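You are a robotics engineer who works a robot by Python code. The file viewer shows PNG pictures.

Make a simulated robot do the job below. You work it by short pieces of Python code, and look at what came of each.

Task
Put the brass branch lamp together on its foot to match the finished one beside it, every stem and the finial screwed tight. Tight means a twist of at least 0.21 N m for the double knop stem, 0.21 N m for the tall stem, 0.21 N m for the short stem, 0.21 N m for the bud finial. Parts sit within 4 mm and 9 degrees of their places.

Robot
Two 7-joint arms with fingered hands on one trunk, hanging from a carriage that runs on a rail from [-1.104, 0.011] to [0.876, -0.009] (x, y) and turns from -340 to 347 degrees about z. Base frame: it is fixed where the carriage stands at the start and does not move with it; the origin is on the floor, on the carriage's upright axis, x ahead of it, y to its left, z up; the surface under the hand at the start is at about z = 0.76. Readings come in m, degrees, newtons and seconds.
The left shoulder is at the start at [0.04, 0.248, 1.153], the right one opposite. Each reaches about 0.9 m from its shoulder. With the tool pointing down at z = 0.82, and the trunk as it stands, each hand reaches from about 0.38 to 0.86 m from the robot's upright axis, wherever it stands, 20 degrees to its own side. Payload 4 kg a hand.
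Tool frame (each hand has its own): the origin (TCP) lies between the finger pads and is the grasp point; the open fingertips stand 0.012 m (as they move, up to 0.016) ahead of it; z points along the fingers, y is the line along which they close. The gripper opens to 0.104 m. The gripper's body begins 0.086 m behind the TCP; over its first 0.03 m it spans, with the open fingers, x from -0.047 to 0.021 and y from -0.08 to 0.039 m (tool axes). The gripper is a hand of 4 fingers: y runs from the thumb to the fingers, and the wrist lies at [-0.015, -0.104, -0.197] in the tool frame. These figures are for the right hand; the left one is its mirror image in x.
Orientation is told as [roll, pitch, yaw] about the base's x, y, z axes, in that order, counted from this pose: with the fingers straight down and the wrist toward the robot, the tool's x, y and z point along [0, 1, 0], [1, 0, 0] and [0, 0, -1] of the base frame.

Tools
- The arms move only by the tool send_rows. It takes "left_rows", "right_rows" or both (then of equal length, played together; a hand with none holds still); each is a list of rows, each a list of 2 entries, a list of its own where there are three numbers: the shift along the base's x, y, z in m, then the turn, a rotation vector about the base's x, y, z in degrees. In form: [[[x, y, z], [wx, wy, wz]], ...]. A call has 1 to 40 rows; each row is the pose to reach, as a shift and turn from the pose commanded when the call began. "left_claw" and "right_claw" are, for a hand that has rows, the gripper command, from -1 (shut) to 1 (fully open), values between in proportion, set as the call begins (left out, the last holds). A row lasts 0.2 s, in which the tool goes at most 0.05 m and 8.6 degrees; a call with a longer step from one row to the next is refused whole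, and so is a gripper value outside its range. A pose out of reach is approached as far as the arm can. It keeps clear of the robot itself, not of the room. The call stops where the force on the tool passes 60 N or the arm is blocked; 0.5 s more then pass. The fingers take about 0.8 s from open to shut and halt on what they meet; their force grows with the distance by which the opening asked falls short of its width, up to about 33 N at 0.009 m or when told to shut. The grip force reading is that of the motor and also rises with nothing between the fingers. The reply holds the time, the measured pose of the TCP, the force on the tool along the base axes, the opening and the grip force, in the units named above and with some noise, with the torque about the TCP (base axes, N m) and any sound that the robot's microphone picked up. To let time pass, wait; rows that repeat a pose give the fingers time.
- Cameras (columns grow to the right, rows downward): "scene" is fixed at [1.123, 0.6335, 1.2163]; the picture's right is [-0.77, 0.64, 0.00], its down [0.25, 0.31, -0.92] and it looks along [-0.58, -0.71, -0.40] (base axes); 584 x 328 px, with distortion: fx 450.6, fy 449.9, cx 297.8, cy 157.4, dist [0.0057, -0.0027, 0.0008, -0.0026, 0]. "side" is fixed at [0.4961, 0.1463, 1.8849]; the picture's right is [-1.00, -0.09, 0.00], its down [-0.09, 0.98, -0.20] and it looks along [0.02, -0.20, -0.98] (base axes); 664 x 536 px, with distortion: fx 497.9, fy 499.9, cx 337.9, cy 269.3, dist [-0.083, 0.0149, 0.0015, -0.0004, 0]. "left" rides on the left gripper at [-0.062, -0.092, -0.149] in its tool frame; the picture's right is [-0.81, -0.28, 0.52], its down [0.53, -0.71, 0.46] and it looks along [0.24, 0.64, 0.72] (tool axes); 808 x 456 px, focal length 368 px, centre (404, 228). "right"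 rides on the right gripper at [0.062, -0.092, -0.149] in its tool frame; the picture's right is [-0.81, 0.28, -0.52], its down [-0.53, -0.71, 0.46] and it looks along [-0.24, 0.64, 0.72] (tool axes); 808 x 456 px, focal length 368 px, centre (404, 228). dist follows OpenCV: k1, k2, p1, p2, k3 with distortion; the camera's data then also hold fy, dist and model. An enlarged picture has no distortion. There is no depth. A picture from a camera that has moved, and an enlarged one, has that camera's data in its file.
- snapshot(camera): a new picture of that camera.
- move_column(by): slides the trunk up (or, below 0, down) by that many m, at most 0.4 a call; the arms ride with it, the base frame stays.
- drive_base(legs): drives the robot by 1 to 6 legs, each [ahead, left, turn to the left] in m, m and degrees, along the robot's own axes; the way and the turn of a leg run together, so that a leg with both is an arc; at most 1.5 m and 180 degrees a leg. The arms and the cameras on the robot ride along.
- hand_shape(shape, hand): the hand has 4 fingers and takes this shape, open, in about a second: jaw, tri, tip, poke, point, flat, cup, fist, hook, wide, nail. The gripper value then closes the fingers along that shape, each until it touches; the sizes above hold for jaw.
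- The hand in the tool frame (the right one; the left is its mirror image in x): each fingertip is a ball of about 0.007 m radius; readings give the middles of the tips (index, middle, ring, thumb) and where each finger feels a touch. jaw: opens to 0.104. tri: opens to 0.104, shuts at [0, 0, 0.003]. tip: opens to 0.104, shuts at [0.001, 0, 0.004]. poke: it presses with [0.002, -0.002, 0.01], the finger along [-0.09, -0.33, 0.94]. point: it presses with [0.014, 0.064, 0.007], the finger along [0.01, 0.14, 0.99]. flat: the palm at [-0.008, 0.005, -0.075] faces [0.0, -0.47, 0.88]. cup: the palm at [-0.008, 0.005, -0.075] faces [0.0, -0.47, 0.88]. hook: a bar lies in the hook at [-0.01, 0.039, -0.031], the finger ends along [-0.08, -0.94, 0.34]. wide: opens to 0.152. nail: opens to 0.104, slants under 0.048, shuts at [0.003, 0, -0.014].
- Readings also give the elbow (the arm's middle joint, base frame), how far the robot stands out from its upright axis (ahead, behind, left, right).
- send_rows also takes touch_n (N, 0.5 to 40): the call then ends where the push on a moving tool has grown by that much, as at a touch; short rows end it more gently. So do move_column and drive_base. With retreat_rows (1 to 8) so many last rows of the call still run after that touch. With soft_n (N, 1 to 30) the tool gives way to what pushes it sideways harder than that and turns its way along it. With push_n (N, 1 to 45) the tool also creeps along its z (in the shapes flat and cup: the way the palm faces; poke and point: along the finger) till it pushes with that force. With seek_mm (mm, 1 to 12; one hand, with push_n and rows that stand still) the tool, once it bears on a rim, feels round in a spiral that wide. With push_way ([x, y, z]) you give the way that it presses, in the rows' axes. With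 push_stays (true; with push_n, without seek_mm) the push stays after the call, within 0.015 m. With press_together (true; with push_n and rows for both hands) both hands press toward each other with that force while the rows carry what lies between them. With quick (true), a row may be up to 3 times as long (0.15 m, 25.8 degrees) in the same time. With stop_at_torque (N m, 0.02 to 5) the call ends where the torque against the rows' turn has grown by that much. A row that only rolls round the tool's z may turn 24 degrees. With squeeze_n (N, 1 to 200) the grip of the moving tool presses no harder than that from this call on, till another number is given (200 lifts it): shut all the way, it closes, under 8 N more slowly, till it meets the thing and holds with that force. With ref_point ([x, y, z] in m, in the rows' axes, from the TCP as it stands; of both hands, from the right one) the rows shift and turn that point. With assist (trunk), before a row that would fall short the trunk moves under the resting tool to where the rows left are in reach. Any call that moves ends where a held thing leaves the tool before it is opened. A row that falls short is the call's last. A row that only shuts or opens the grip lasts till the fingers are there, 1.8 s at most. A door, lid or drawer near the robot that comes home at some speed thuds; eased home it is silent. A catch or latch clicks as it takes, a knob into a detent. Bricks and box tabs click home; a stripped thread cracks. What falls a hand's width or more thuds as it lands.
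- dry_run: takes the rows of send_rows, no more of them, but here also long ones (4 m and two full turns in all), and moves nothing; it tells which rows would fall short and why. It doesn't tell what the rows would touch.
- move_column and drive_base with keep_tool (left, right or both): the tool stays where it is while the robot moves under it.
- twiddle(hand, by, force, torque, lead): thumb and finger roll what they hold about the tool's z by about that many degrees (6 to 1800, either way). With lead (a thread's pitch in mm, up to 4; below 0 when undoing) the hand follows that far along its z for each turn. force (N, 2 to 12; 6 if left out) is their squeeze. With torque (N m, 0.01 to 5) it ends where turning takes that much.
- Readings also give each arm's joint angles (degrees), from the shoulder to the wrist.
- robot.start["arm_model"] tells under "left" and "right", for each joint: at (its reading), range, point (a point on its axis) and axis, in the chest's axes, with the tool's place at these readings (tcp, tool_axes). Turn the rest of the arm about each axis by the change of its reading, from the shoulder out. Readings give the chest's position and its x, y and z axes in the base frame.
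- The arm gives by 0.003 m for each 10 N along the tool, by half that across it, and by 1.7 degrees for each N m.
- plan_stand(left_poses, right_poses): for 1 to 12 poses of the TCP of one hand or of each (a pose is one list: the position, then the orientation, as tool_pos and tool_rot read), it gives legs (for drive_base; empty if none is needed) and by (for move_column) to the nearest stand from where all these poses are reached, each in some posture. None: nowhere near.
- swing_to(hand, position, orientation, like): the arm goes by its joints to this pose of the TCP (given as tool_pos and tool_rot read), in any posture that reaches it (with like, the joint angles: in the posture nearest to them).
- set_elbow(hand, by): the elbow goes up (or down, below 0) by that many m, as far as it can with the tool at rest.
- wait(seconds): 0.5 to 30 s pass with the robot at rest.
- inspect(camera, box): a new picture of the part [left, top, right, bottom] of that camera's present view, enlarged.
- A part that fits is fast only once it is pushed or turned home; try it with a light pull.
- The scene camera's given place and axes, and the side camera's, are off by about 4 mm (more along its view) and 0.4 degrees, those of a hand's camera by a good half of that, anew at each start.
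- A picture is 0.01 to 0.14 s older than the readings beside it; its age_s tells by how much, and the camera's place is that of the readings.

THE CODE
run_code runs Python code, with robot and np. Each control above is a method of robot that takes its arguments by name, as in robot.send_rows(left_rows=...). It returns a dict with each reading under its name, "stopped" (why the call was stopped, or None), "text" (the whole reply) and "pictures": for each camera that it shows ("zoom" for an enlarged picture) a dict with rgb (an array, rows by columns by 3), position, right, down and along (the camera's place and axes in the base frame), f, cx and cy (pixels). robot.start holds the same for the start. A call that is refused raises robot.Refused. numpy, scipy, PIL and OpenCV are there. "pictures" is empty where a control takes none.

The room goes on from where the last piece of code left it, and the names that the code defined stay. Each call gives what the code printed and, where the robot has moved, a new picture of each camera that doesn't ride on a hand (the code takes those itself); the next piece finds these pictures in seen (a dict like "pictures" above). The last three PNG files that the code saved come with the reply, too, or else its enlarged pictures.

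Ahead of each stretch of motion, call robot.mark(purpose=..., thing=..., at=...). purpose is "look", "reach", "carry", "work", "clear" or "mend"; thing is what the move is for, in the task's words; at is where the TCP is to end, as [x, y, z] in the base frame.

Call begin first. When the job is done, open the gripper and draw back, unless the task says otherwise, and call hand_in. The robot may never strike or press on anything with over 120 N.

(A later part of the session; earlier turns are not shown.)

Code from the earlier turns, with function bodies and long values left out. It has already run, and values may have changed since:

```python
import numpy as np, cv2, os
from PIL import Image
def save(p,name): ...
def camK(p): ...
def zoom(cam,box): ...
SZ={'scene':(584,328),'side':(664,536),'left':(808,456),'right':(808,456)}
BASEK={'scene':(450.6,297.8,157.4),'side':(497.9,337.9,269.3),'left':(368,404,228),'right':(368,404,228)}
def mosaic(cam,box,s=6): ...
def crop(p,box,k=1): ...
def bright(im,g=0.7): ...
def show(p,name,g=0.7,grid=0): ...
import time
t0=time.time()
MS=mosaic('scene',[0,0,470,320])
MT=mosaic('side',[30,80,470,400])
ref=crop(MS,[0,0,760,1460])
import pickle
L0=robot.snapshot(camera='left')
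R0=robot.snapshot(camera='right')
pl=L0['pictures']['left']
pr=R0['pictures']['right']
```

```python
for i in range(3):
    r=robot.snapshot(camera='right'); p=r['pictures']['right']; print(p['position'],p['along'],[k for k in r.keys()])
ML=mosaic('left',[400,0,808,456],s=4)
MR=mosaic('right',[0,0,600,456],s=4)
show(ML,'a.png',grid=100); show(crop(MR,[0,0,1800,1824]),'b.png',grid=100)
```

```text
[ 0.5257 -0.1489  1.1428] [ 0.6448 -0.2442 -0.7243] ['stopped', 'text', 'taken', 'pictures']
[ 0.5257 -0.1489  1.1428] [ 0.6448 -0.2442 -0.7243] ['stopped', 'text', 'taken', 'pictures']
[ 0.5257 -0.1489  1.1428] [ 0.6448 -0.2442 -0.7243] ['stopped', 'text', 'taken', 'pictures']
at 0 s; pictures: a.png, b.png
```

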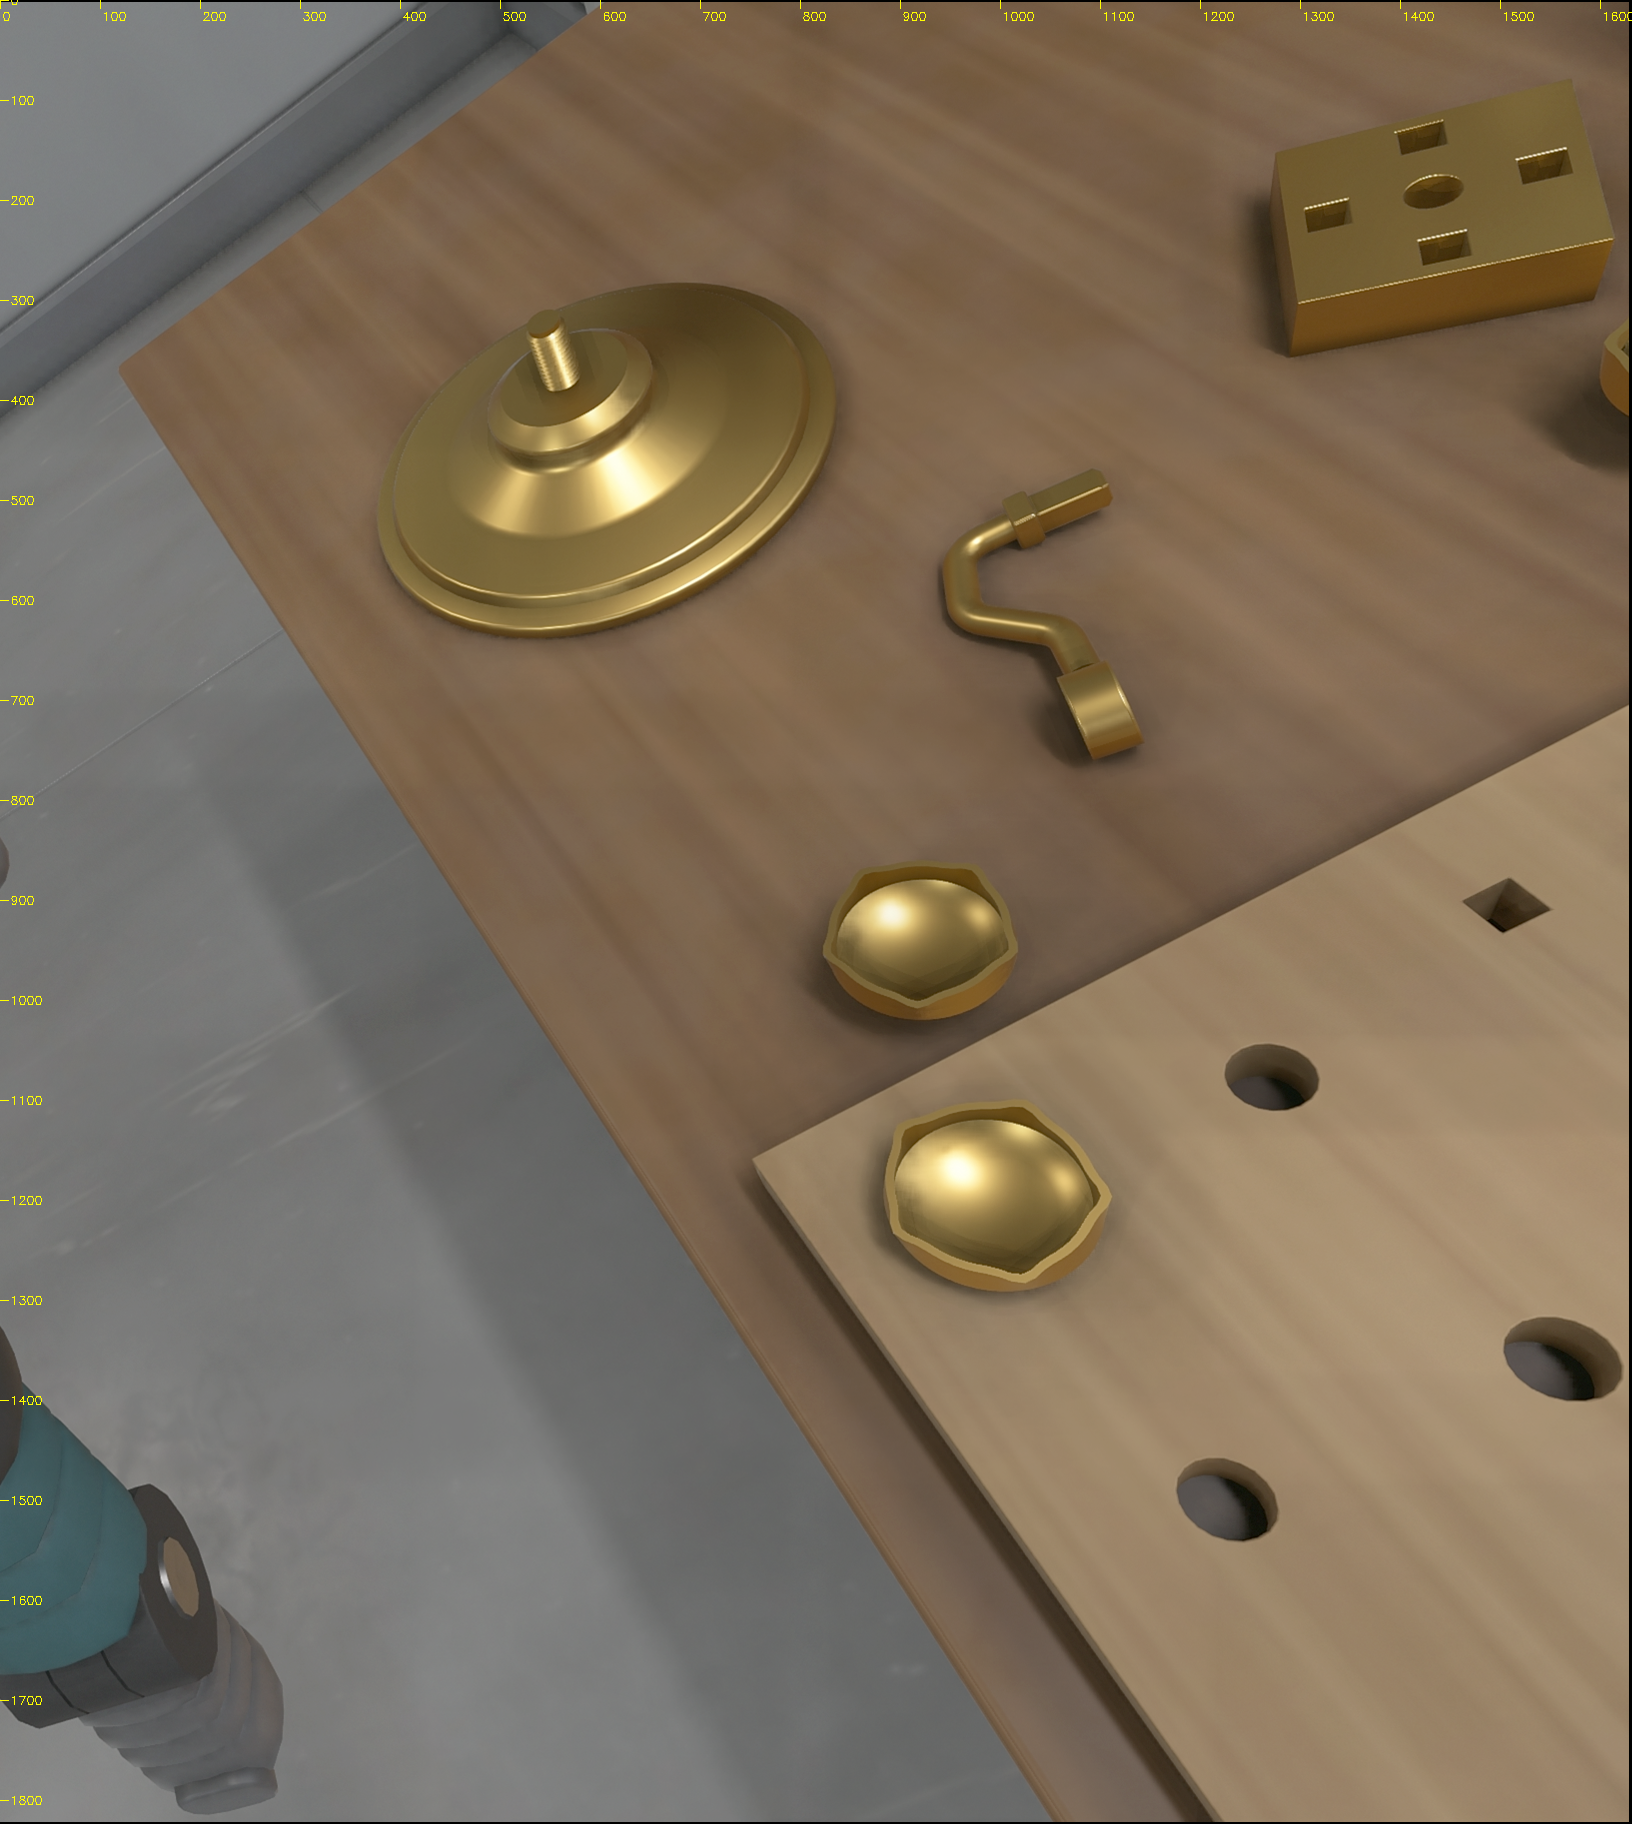

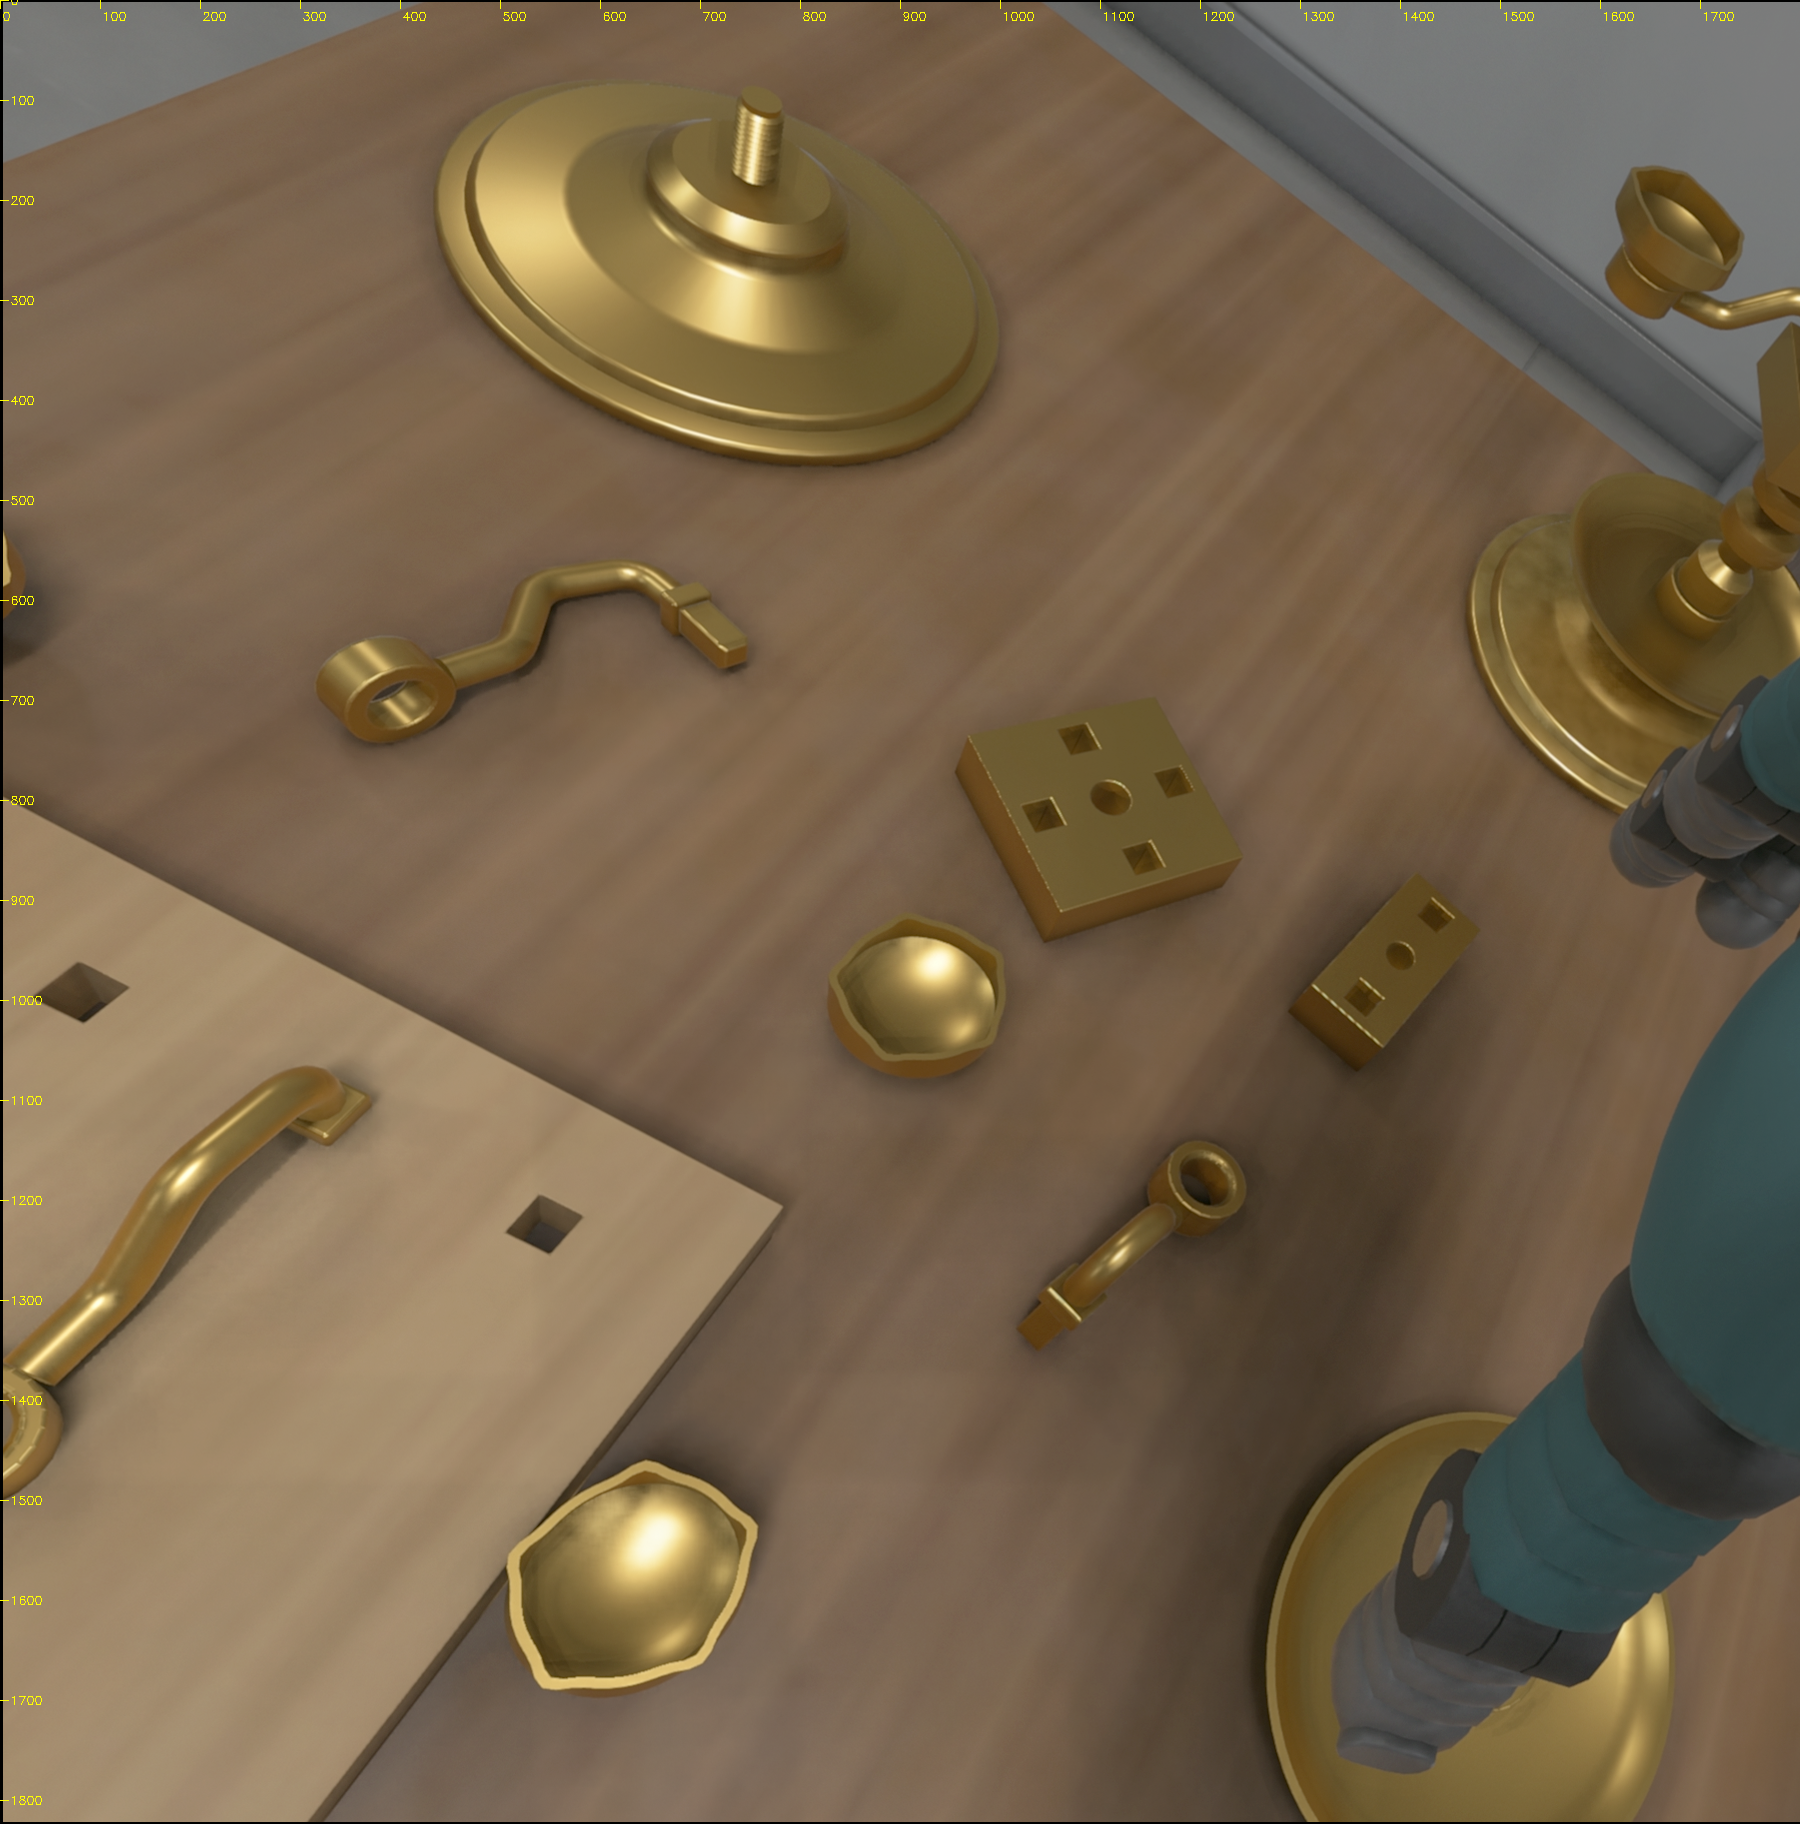

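```python
pickle.dump((MS,MT,ML,MR),open('m0.pkl','wb'))
from scipy.spatial.transform import Rotation as Rot
from scipy.optimize import least_squares
def off(d,o): return {k:(v[0]+o[0],v[1]+o[1]) for k,v in d.items()}
obs={}
obs['T']=off(dict(B1=(647,600),B2=(1489,682),B3=(1440,1424),B4=(556,1335),S1=(702,695),S2=(1018,727),S4=(1007,844),S5=(673,932),S6=(995,964),
 R1=(682,1082),R2=(858,1100),R3=(1035,1118),R5=(841,1265),R6=(1019,1284),H=(278,560),Ha=(274,460),Hb=(386,552),Hc=(289,667),Hd=(173,570),
 N=(293,322),Na=(236,270),Nb=(376,311),Nc=(353,376),Nd=(212,334),Fin=(1378,1316),Tall=(1439,700),Short=(1393,1123),TD=(1470,440)),(900,400))
obs['T'].update(Stud=(781,1400),RFin=(197,79))
obs['S']=off(dict(H=(375,505),Ha=(301,467),Hb=(472,463),Hc=(457,542),Hd=(275,549),N=(233,411),Na=(145,413),Nb=(305,381),Nc=(324,412),Nd=(162,446),Stud=(313,745),B1=(735,380),S1=(845,393)),(800,700))
obs['S'].update(off(dict(S2=(199,406),S4=(277,445),S6=(361,487),S5=(102,586),R1=(232,640),R2=(377,580),R3=(511,525),R5=(508,650),R6=(643,589),B4=(358,803),B3=(1004,497),Fin=(888,304),Tall=(470,51),Short=(740,246),TD=(281,240)),(1700,600)))
obs['S']['RFin']=(154,51)
obs['L']=dict(Stud=(545,322),H=(1433,191),Hd=(1276,153),Ha=(1571,79),Hb=(1613,238),Hc=(1298,302),B4=(753,1160),S5=(1506,905),R1=(1272,1077),R2=(1563,1358),R5=(1227,1499))
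obs['R']=dict(Stud=(761,100),H=(1111,797),Hc=(968,736),Hd=(1157,699),Ha=(1242,857),Hb=(1061,910),N=(1400,955),B1=(783,1207),S1=(544,1224),S5=(82,992))
PIC={'T':MT,'S':MS,'L':ML,'R':MR}
def orth(R):
    u,s,v=np.linalg.svd(R); return u@v
def cam(p,d=None):
    c=camK(p); c['R']=orth(c['R']); c['rgb']=p['rgb']
    if d is not None:
        c['pos']=c['pos']+d[:3]; c['R']=c['R']@Rot.from_rotvec(d[3:6]).as_matrix().T
    return c
def proj(c,X):
    Y=(np.asarray(X,float)-c['pos'])@c['R'].T
    return np.stack([c['f']*Y[...,0]/Y[...,2]+c['cx'],c['f']*Y[...,1]/Y[...,2]+c['cy']],-1)
def ray(c,uv):
    d=np.array([(uv[0]-c['cx'])/c['f'],(uv[1]-c['cy'])/c['f'],1.])@c['R']; return d/np.linalg.norm(d)
def onz(c,uv,z):
    d=ray(c,uv); return c['pos']+d*(z-c['pos'][2])/d[2]
def tri(*cu):
    A=np.zeros((3,3));b=np.zeros(3)
    for c,uv in cu:
        d=ray(c,uv);P=np.eye(3)-np.outer(d,d);A+=P;b+=P@c['pos']
    return np.linalg.solve(A,b)
names=sorted({n for o in obs.values() for n in o if sum(n in oo for oo in obs.values())>=2})
X0=np.array([tri(*[(cam(PIC[k]),obs[k][n]) for k in obs if n in obs[k]]) for n in names])
keys=list(obs)
bn=[i for i,n in enumerate(names) if n[0] in 'BSR' and n[1].isdigit()]
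def res(x):
    r=[];X=x[24:-1].reshape(-1,3)
    for i,k in enumerate(keys):
        d=x[6*i:6*i+6]; c=cam(PIC[k],d)
        for n,uv in obs[k].items():
            if n in names: r+=list((proj(c,X[names.index(n)])-uv)/1.0)
        s=1 if k in 'TS' else 0.55
        r+=list(d[:3]/(0.004*s))+list(d[3:]/np.radians(0.4*s))
    r+=list((X[bn,2]-x[-1])/0.0001)
    return np.array(r)
s=least_squares(res,np.r_[np.zeros(24),X0.ravel(),0.78],x_scale=0.001)
x=s.x; np.set_printoptions(precision=4,suppress=True,linewidth=150)
D={k:x[6*i:6*i+6] for i,k in enumerate(keys)}
for k in keys: print(k,D[k][:3]*1000,np.degrees(D[k][3:]))
P3=dict(zip(names,x[24:-1].reshape(-1,3)))
C={k:cam(PIC[k],D[k]) for k in keys}
for n in names: print(n,P3[n],{k:np.round(proj(C[k],P3[n])-obs[k][n],1).tolist() for k in keys if n in obs[k]})
cov=np.linalg.inv(s.jac.T@s.jac); i=names.index('Stud'); print(np.sqrt(np.diag(cov))[24+3*i:27+3*i])
```

```text
T [-0.185  -0.6251 -0.1532] [ 0.141  -0.1138  0.0847]
S [-0.2671  0.2962 -1.4008] [-0.2847  0.0625  0.4952]
L [ 1.478   0.4097 -0.3884] [ 0.1746 -0.0839 -0.055 ]
R [-1.3412 -0.3103  0.8585] [-0.1562  0.1147 -0.0568]
B1 [ 0.6369 -0.1153  0.7802] {'T': [0.4, 0.0], 'S': [-0.5, -1.2], 'R': [-0.3, -0.4]}
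B3 [0.3187 0.1625 0.7802] {'T': [-0.4, 0.2], 'S': [0.2, -1.0]}
B4 [0.6394 0.1602 0.7802] {'T': [0.4, -0.0], 'S': [0.0, 0.2], 'L': [-0.1, -0.2]}
Fin [0.3532 0.1277 0.8528] {'T': [0.1, 0.2], 'S': [-0.3, -0.0]}
H [ 0.78   -0.1189  0.7762] {'T': [0.2, 0.6], 'S': [0.2, -0.6], 'L': [-0.6, 0.0], 'R': [0.7, 0.7]}
Ha [ 0.787  -0.1588  0.776 ] {'T': [0.2, -0.8], 'S': [1.8, 0.8], 'L': [-0.5, -0.3], 'R': [1.1, -0.3]}
Hb [ 0.7396 -0.126   0.7761] {'T': [-0.9, 0.2], 'S': [-0.6, -1.5], 'L': [-0.3, 0.6], 'R': [-0.1, 1.0]}
Hc [ 0.7716 -0.0783  0.7767] {'T': [-3.5, -1.6], 'S': [-0.6, -0.3], 'L': [1.8, 1.5], 'R': [-1.9, -0.5]}
Hd [ 0.8198 -0.1117  0.7759] {'T': [-0.2, -0.2], 'S': [-0.3, 1.6], 'L': [1.4, -1.0], 'R': [-1.6, -1.0]}
N [ 0.7871 -0.2143  0.7761] {'T': [0.2, 0.4], 'S': [0.5, 0.3], 'R': [0.8, -0.2]}
Na [ 0.8122 -0.2337  0.7759] {'T': [0.1, 0.1], 'S': [-0.1, -0.0]}
Nb [ 0.7556 -0.222   0.7756] {'T': [0.2, 0.1], 'S': [-0.2, -0.1]}
Nc [ 0.7612 -0.1951  0.7751] {'T': [0.1, 0.1], 'S': [-0.1, -0.0]}
Nd [ 0.8178 -0.2068  0.7753] {'T': [0.8, 0.7], 'S': [-0.9, -0.3]}
R1 [0.6037 0.0653 0.7802] {'T': [0.5, 0.2], 'S': [0.1, 0.1], 'L': [-0.0, -0.3]}
R2 [0.5385 0.0658 0.7802] {'T': [0.5, -0.1], 'S': [0.1, 0.4], 'L': [-0.1, -0.1]}
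R3 [0.4732 0.0664 0.7802] {'T': [0.1, -0.2], 'S': [0.1, 0.4]}
R5 [0.5391 0.1262 0.7802] {'T': [-0.1, 0.5], 'S': [-0.0, -0.1], 'L': [0.2, -0.1]}
R6 [0.4738 0.1268 0.7802] {'T': [0.2, -0.1], 'S': [-0.1, 0.4]}
RFin [ 0.9824 -0.2502  1.1486] {'T': [-0.0, -0.0], 'S': [0.0, 0.0]}
S1 [ 0.6123 -0.0802  0.7802] {'T': [-0.4, 0.7], 'S': [0.7, -0.0], 'R': [0.5, 0.3]}
S2 [ 0.4921 -0.079   0.7802] {'T': [0.3, 0.0], 'S': [-0.2, 0.4]}
S4 [ 0.4924 -0.0342  0.7802] {'T': [0.1, -0.1], 'S': [-0.0, 0.2]}
S5 [0.6133 0.0101 0.7802] {'T': [0.1, -0.3], 'S': [-0.2, 0.1], 'L': [-0.1, -0.1], 'R': [-0.2, 0.0]}
S6 [0.4929 0.0112 0.7802] {'T': [0.1, -0.0], 'S': [-0.1, 0.2]}
Short [0.3525 0.0624 0.8548] {'T': [-0.1, -0.1], 'S': [0.2, 0.0]}
Stud [0.8876 0.065  0.8212] {'T': [1.0, -0.4], 'S': [0.4, -0.2], 'L': [-1.8, 0.2], 'R': [1.0, 0.4]}
TD [ 0.3273 -0.2102  0.7699] {'T': [-0.0, -0.0], 'S': [0.0, 0.0]}
Tall [ 0.3516 -0.0777  0.8961] {'T': [-0.1, -0.1], 'S': [0.2, 0.0]}
[0.0019 0.0017 0.0022]
at 0 s; pictures: none, as the robot has not moved
```

```python
def rect(c,O,ex,ey,xr,yr,s=8,g=0.7,step=10,label=True):
    """picture of plane O+a*ex+b*ey, a in xr, b in yr (mm), s px per mm; b up"""
    a=np.arange(xr[0],xr[1],1/s); b=np.arange(yr[1],yr[0],-1/s)
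    A,B=np.meshgrid(a,b)
    X=np.asarray(O)+A[...,None]*np.asarray(ex)/1000+B[...,None]*np.asarray(ey)/1000
    uv=proj(c,X).astype(np.float32)
    im=bright(cv2.remap(c['rgb'],uv[...,0],uv[...,1],cv2.INTER_CUBIC),g)
    ov=im.copy()
    for v in range(int(np.ceil(xr[0]/step))*step,int(xr[1])+1,step):
        u=int(round((v-xr[0])*s)); cv2.line(ov,(u,0),(u,im.shape[0]),(0,255,255),1)
    for v in range(int(np.ceil(yr[0]/step))*step,int(yr[1])+1,step):
        u=int(round((yr[1]-v)*s)); cv2.line(ov,(0,u),(im.shape[1],u),(0,255,255),1)
    im=cv2.addWeighted(im,0.75,ov,0.25,0)
    if label:
        for v in range(int(np.ceil(xr[0]/step))*step,int(xr[1])+1,step):
            cv2.putText(im,str(v),(int((v-xr[0])*s)+2,12),0,0.38,(0,255,255),1)
        for v in range(int(np.ceil(yr[0]/step))*step,int(yr[1])+1,step):
            cv2.putText(im,str(v),(2,int((yr[1]-v)*s)-2),0,0.38,(0,255,255),1)
    return im
EZ=np.array([0,0,1.]);EX=np.array([1.,0,0]);EY=np.array([0,1.,0])
def vrect(c,xy,z0,xr,yr,s=8,**k):
    d=np.r_[np.asarray(xy)[:2]-c['pos'][:2],0]; d/=np.linalg.norm(d); ex=np.cross(d,EZ)
    return rect(c,[xy[0],xy[1],z0],ex,EZ,xr,yr,s,**k)
def hcat(ims):
    h=max(i.shape[0] for i in ims); return np.hstack([np.pad(i,((0,h-i.shape[0]),(0,4),(0,0))) for i in ims])
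def vcat(ims):
    w=max(i.shape[1] for i in ims); return np.vstack([np.pad(i,((0,4),(0,w-i.shape[1]),(0,0))) for i in ims])
def sv(im,n): Image.fromarray(im).save(n)
print('table z',tri((C['S'],(800+277,700+602)),(C['L'],(1290,356))) , tri((C['R'],(1045,942)),(C['T'],(900+393,400+564))),tri((C['R'],(955,770)),(C['T'],(900+293,400+675))))
ZT=0.76
sv(hcat([vrect(C['S'],P3['RFin'],ZT,(-60,60),(190,400),s=6),vrect(C['S'],P3['RFin'],ZT,(-80,80),(-10,200),s=6)]),'a.png')
dk=onz(C['T'],(900+1421,400+908),0.875); print(dk)
sv(hcat([vrect(C['S'],P3['Tall'],ZT,(-25,25),(10,145)),vrect(C['S'],[0.352,-0.0076],ZT,(-25,25),(10,145)),vrect(C['S'],P3['Short'],ZT,(-25,25),(10,145)),vrect(C['S'],P3['Fin'],ZT,(-25,25),(10,145))]),'b.png')
sv(vcat([vrect(C['S'],P3['Stud'],ZT,(-85,85),(-10,70)),vrect(C['S'],P3['TD'],ZT,(-60,60),(-15,35))]),'c.png')
```

```text
table z [ 0.8061 -0.1147  0.7339] [ 0.7402 -0.1263  0.7563] [ 0.7728 -0.0785  0.7571]
[ 0.3504 -0.0095  0.875 ]
at 0 s; pictures: a.png, b.png, c.png
```

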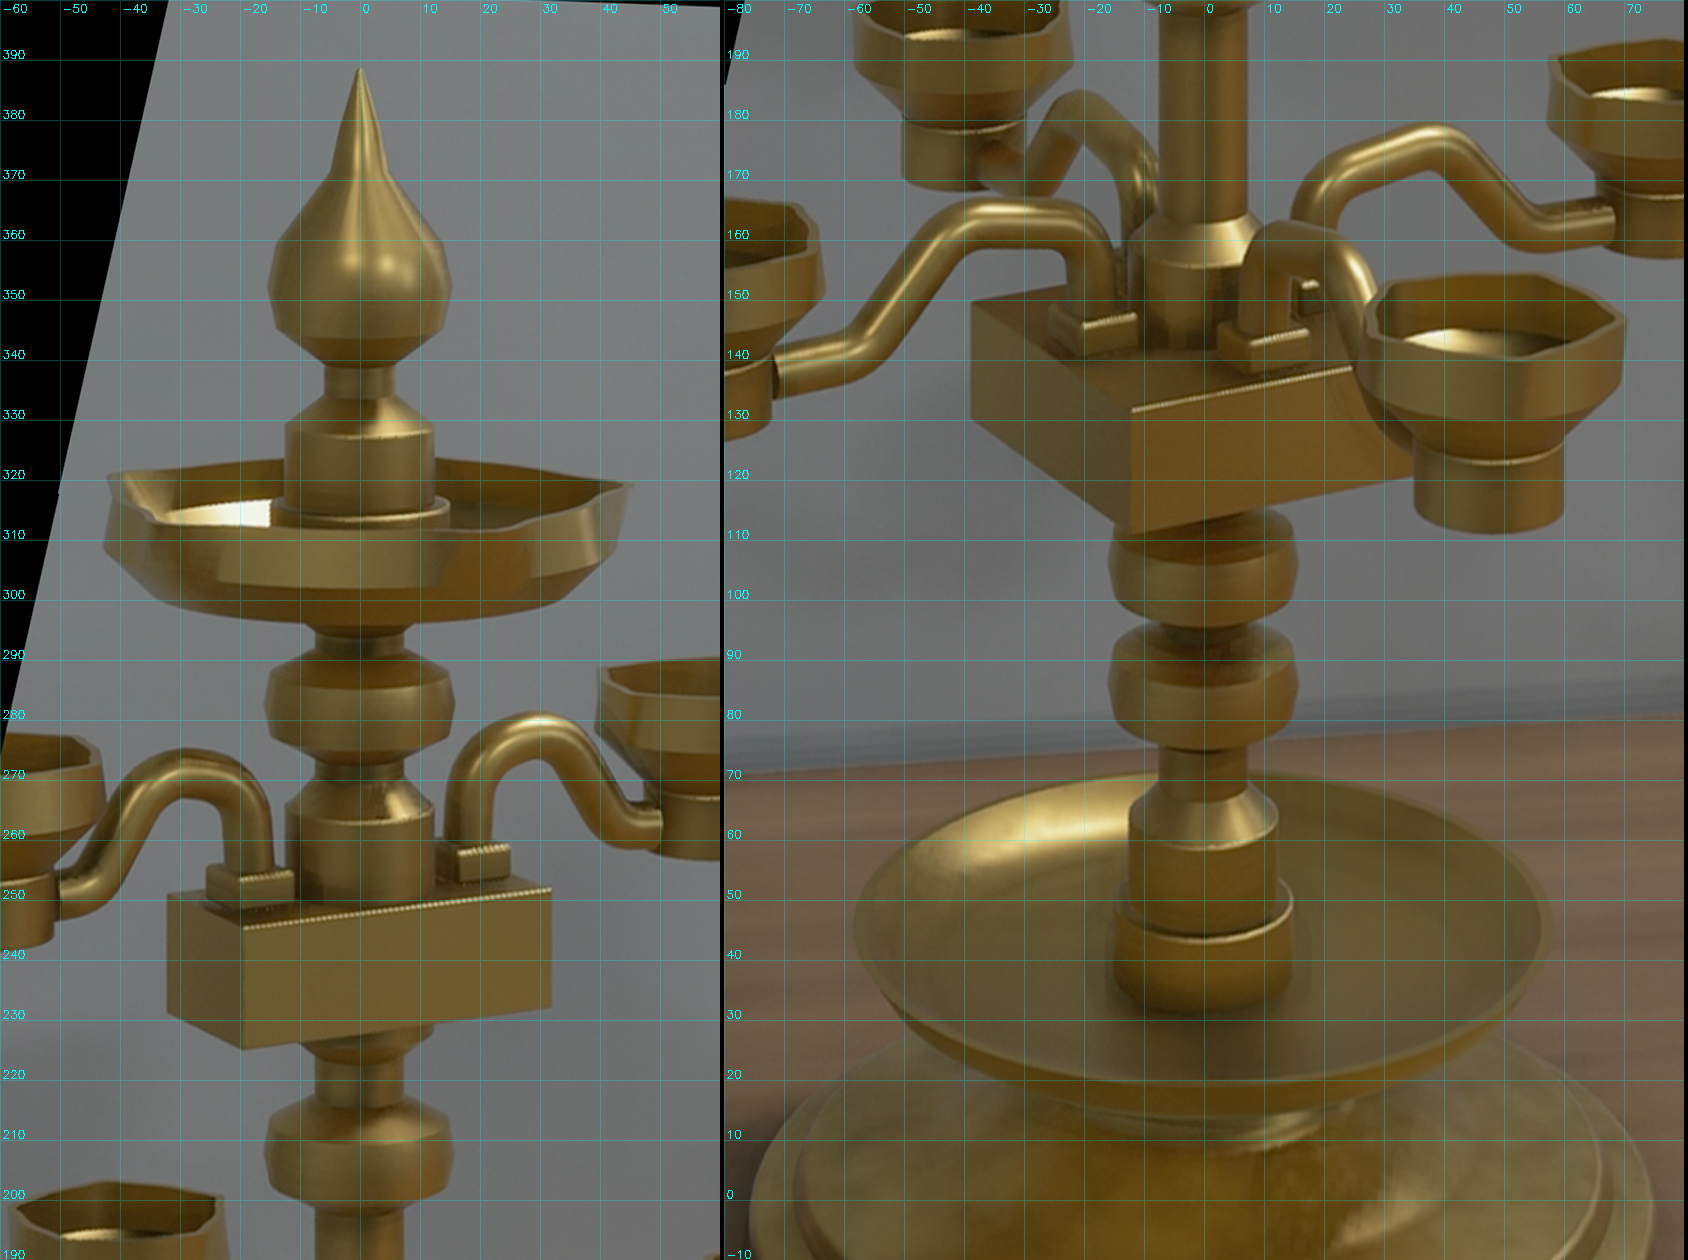

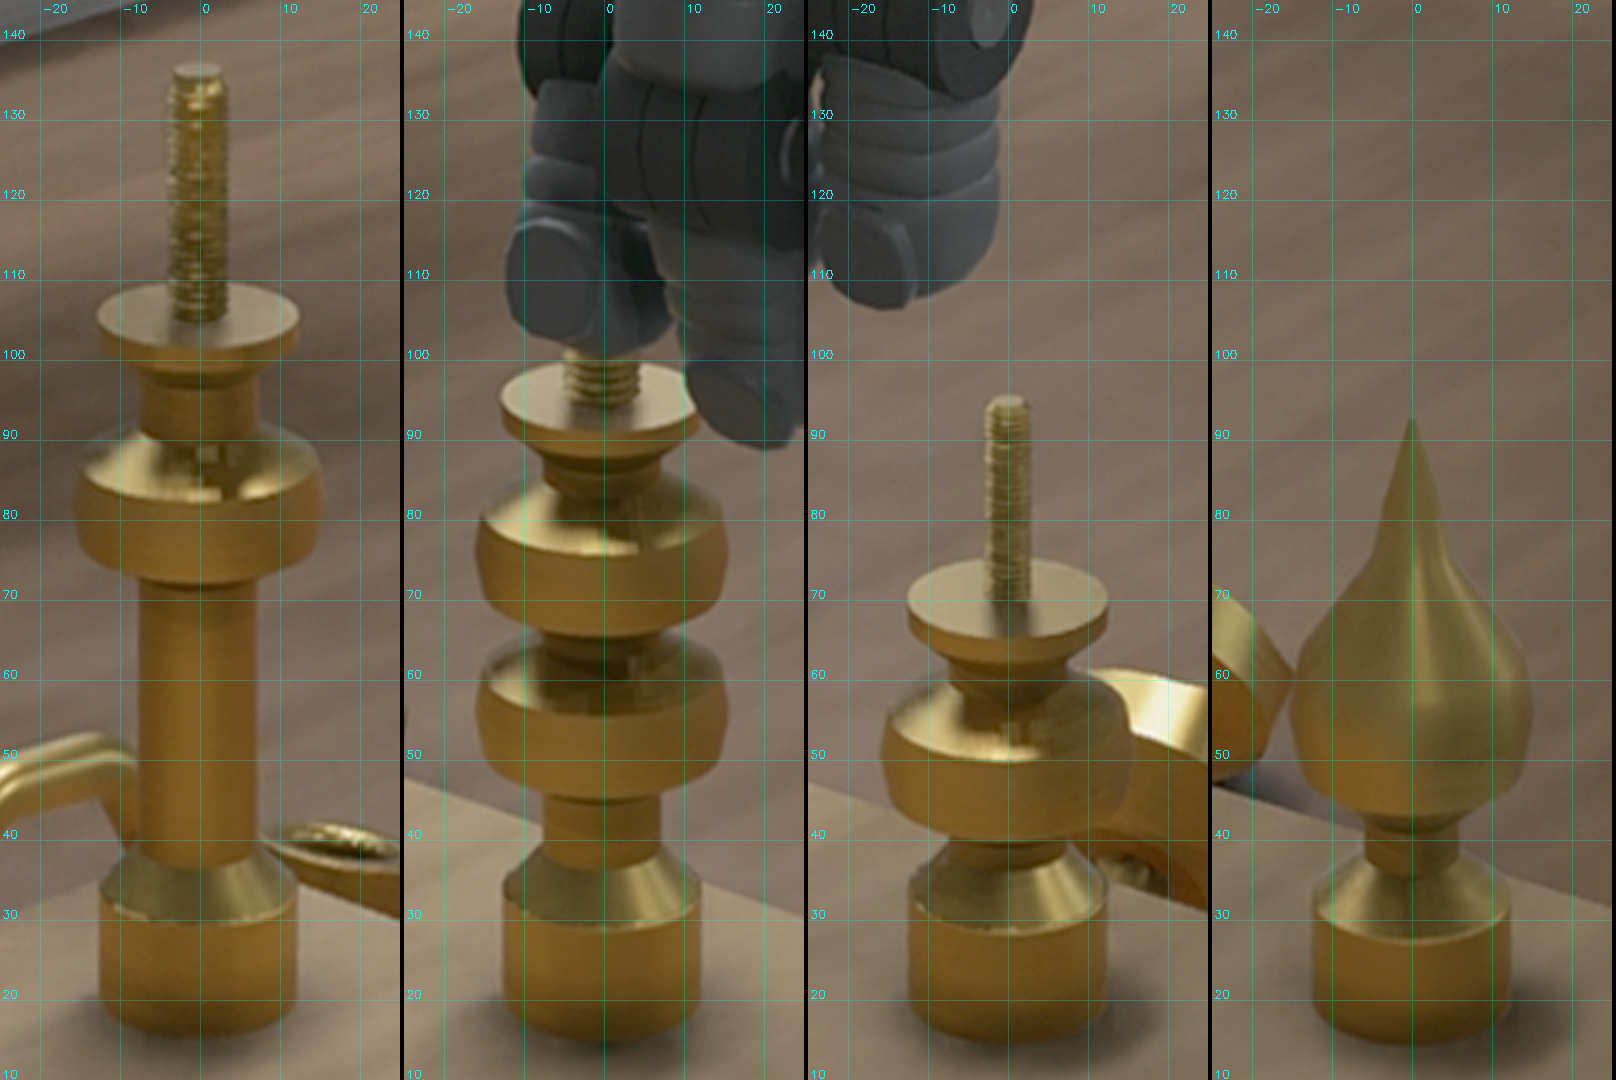

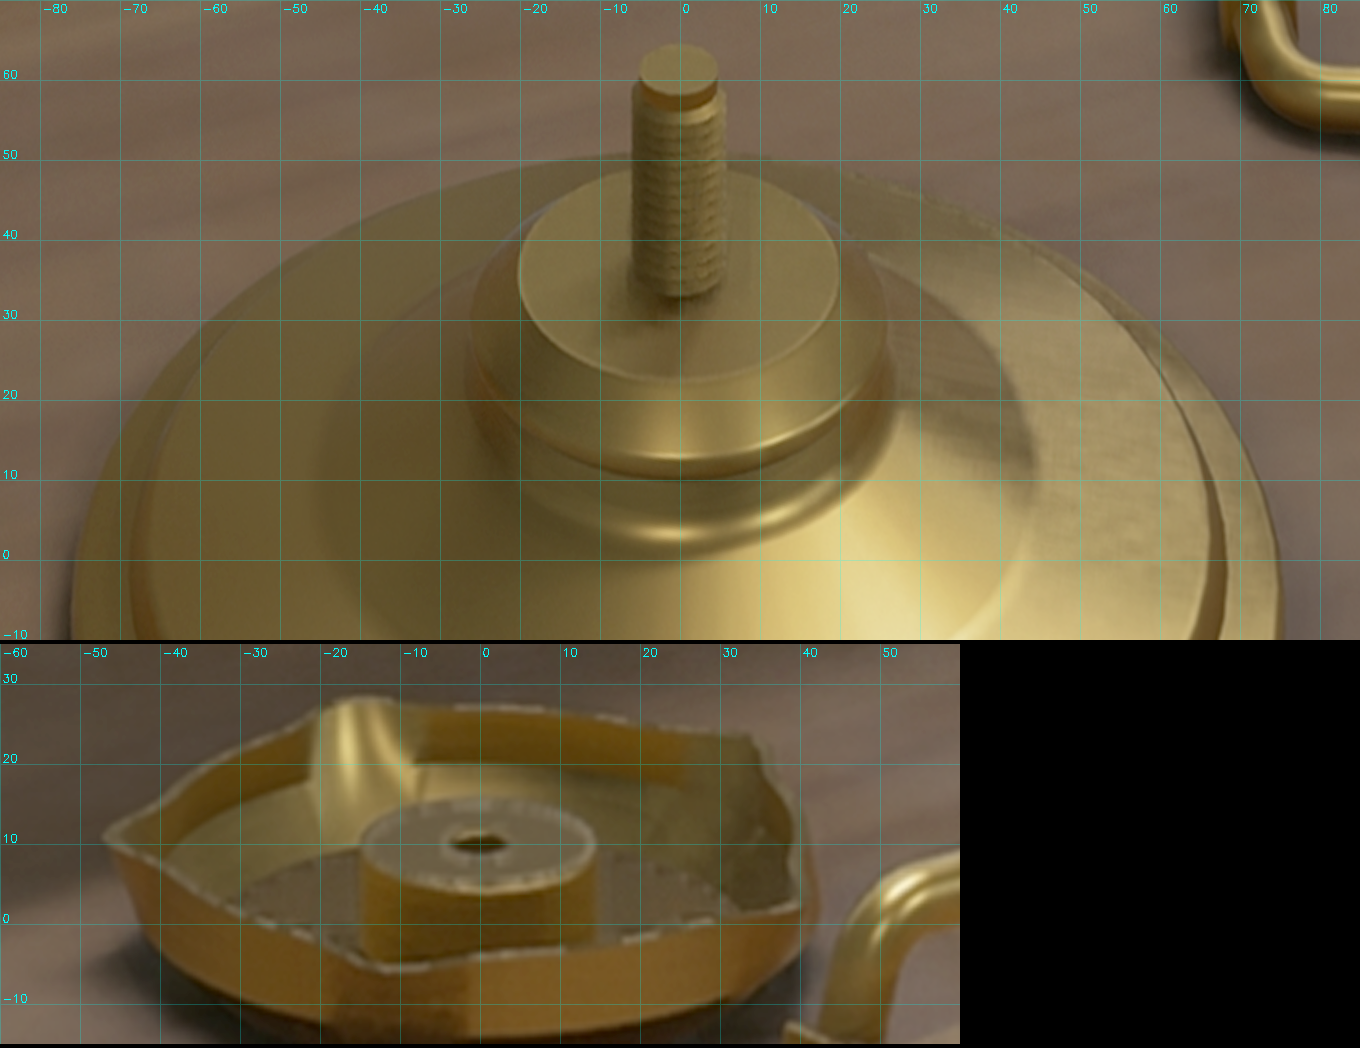

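```python
ZT=0.7562; ZB=0.7802
S3=(P3['S1']+P3['S5'])/2
ringA1=tri((C['T'],(900+872,400+827)),(C['S'],(1700+175,600+455))); print(S3,ringA1,ringA1-S3)
u=ringA1-S3;u[2]=0;u/=np.linalg.norm(u)
ims=[rect(C['S'],S3,u,EZ,(-15,95),(-10,40),s=12),rect(C['R'],S3,u,EZ,(-15,95),(-10,40),s=12)]
sv(vcat(ims),'a.png')
# lying arms
ims=[]
for nm,uv in (('A4',(900+350,400+900)),('A3',(900+1150,400+520))):
    O=onz(C['T'],uv,ZT+0.006); print(nm,O)
    ims.append(rect(C['T'],O,-EX,-EY,(-55,55),(-40,40),s=8))
sv(hcat(ims),'b.png')
cupc={}
for nm,ut,us in (('c1',(900+491,400+594),(800+598,700+420)),('c2',(900+846,400+565),(800+863,700+298)),('c3',(900+1152,400+324),(800+922,700+155)),('c4',(900+495,400+1154),(1700+146,600+738)),('c5',(900+657,400+1247),(1700+361,600+665))):
    cupc[nm]=tri((C['T'],ut),(C['S'],us)); print(nm,cupc[nm])
sv(vcat([hcat([vrect(C['S'],cupc[n],ZT,(-28,28),(-8,50),s=10) for n in ('c1','c4','c5')]),hcat([rect(C['T'],cupc[n],-EX,-EY,(-28,28),(-28,28),s=10) for n in ('c1','c4','c5')])]),'c.png')
```

```text
[ 0.6128 -0.0351  0.7802] [ 0.5429 -0.0341  0.7915] [-0.0699  0.0009  0.0113]
A4 [0.7385 0.007  0.7622]
A3 [ 0.4481 -0.1691  0.7622]
c1 [ 0.6962 -0.1118  0.7837]
c2 [ 0.5631 -0.1352  0.7843]
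c3 [ 0.4541 -0.2405  0.7849]
c4 [0.6685 0.0981 0.7841]
c5 [0.6049 0.1257 0.7984]
at 0 s; pictures: a.png, b.png, c.png
```

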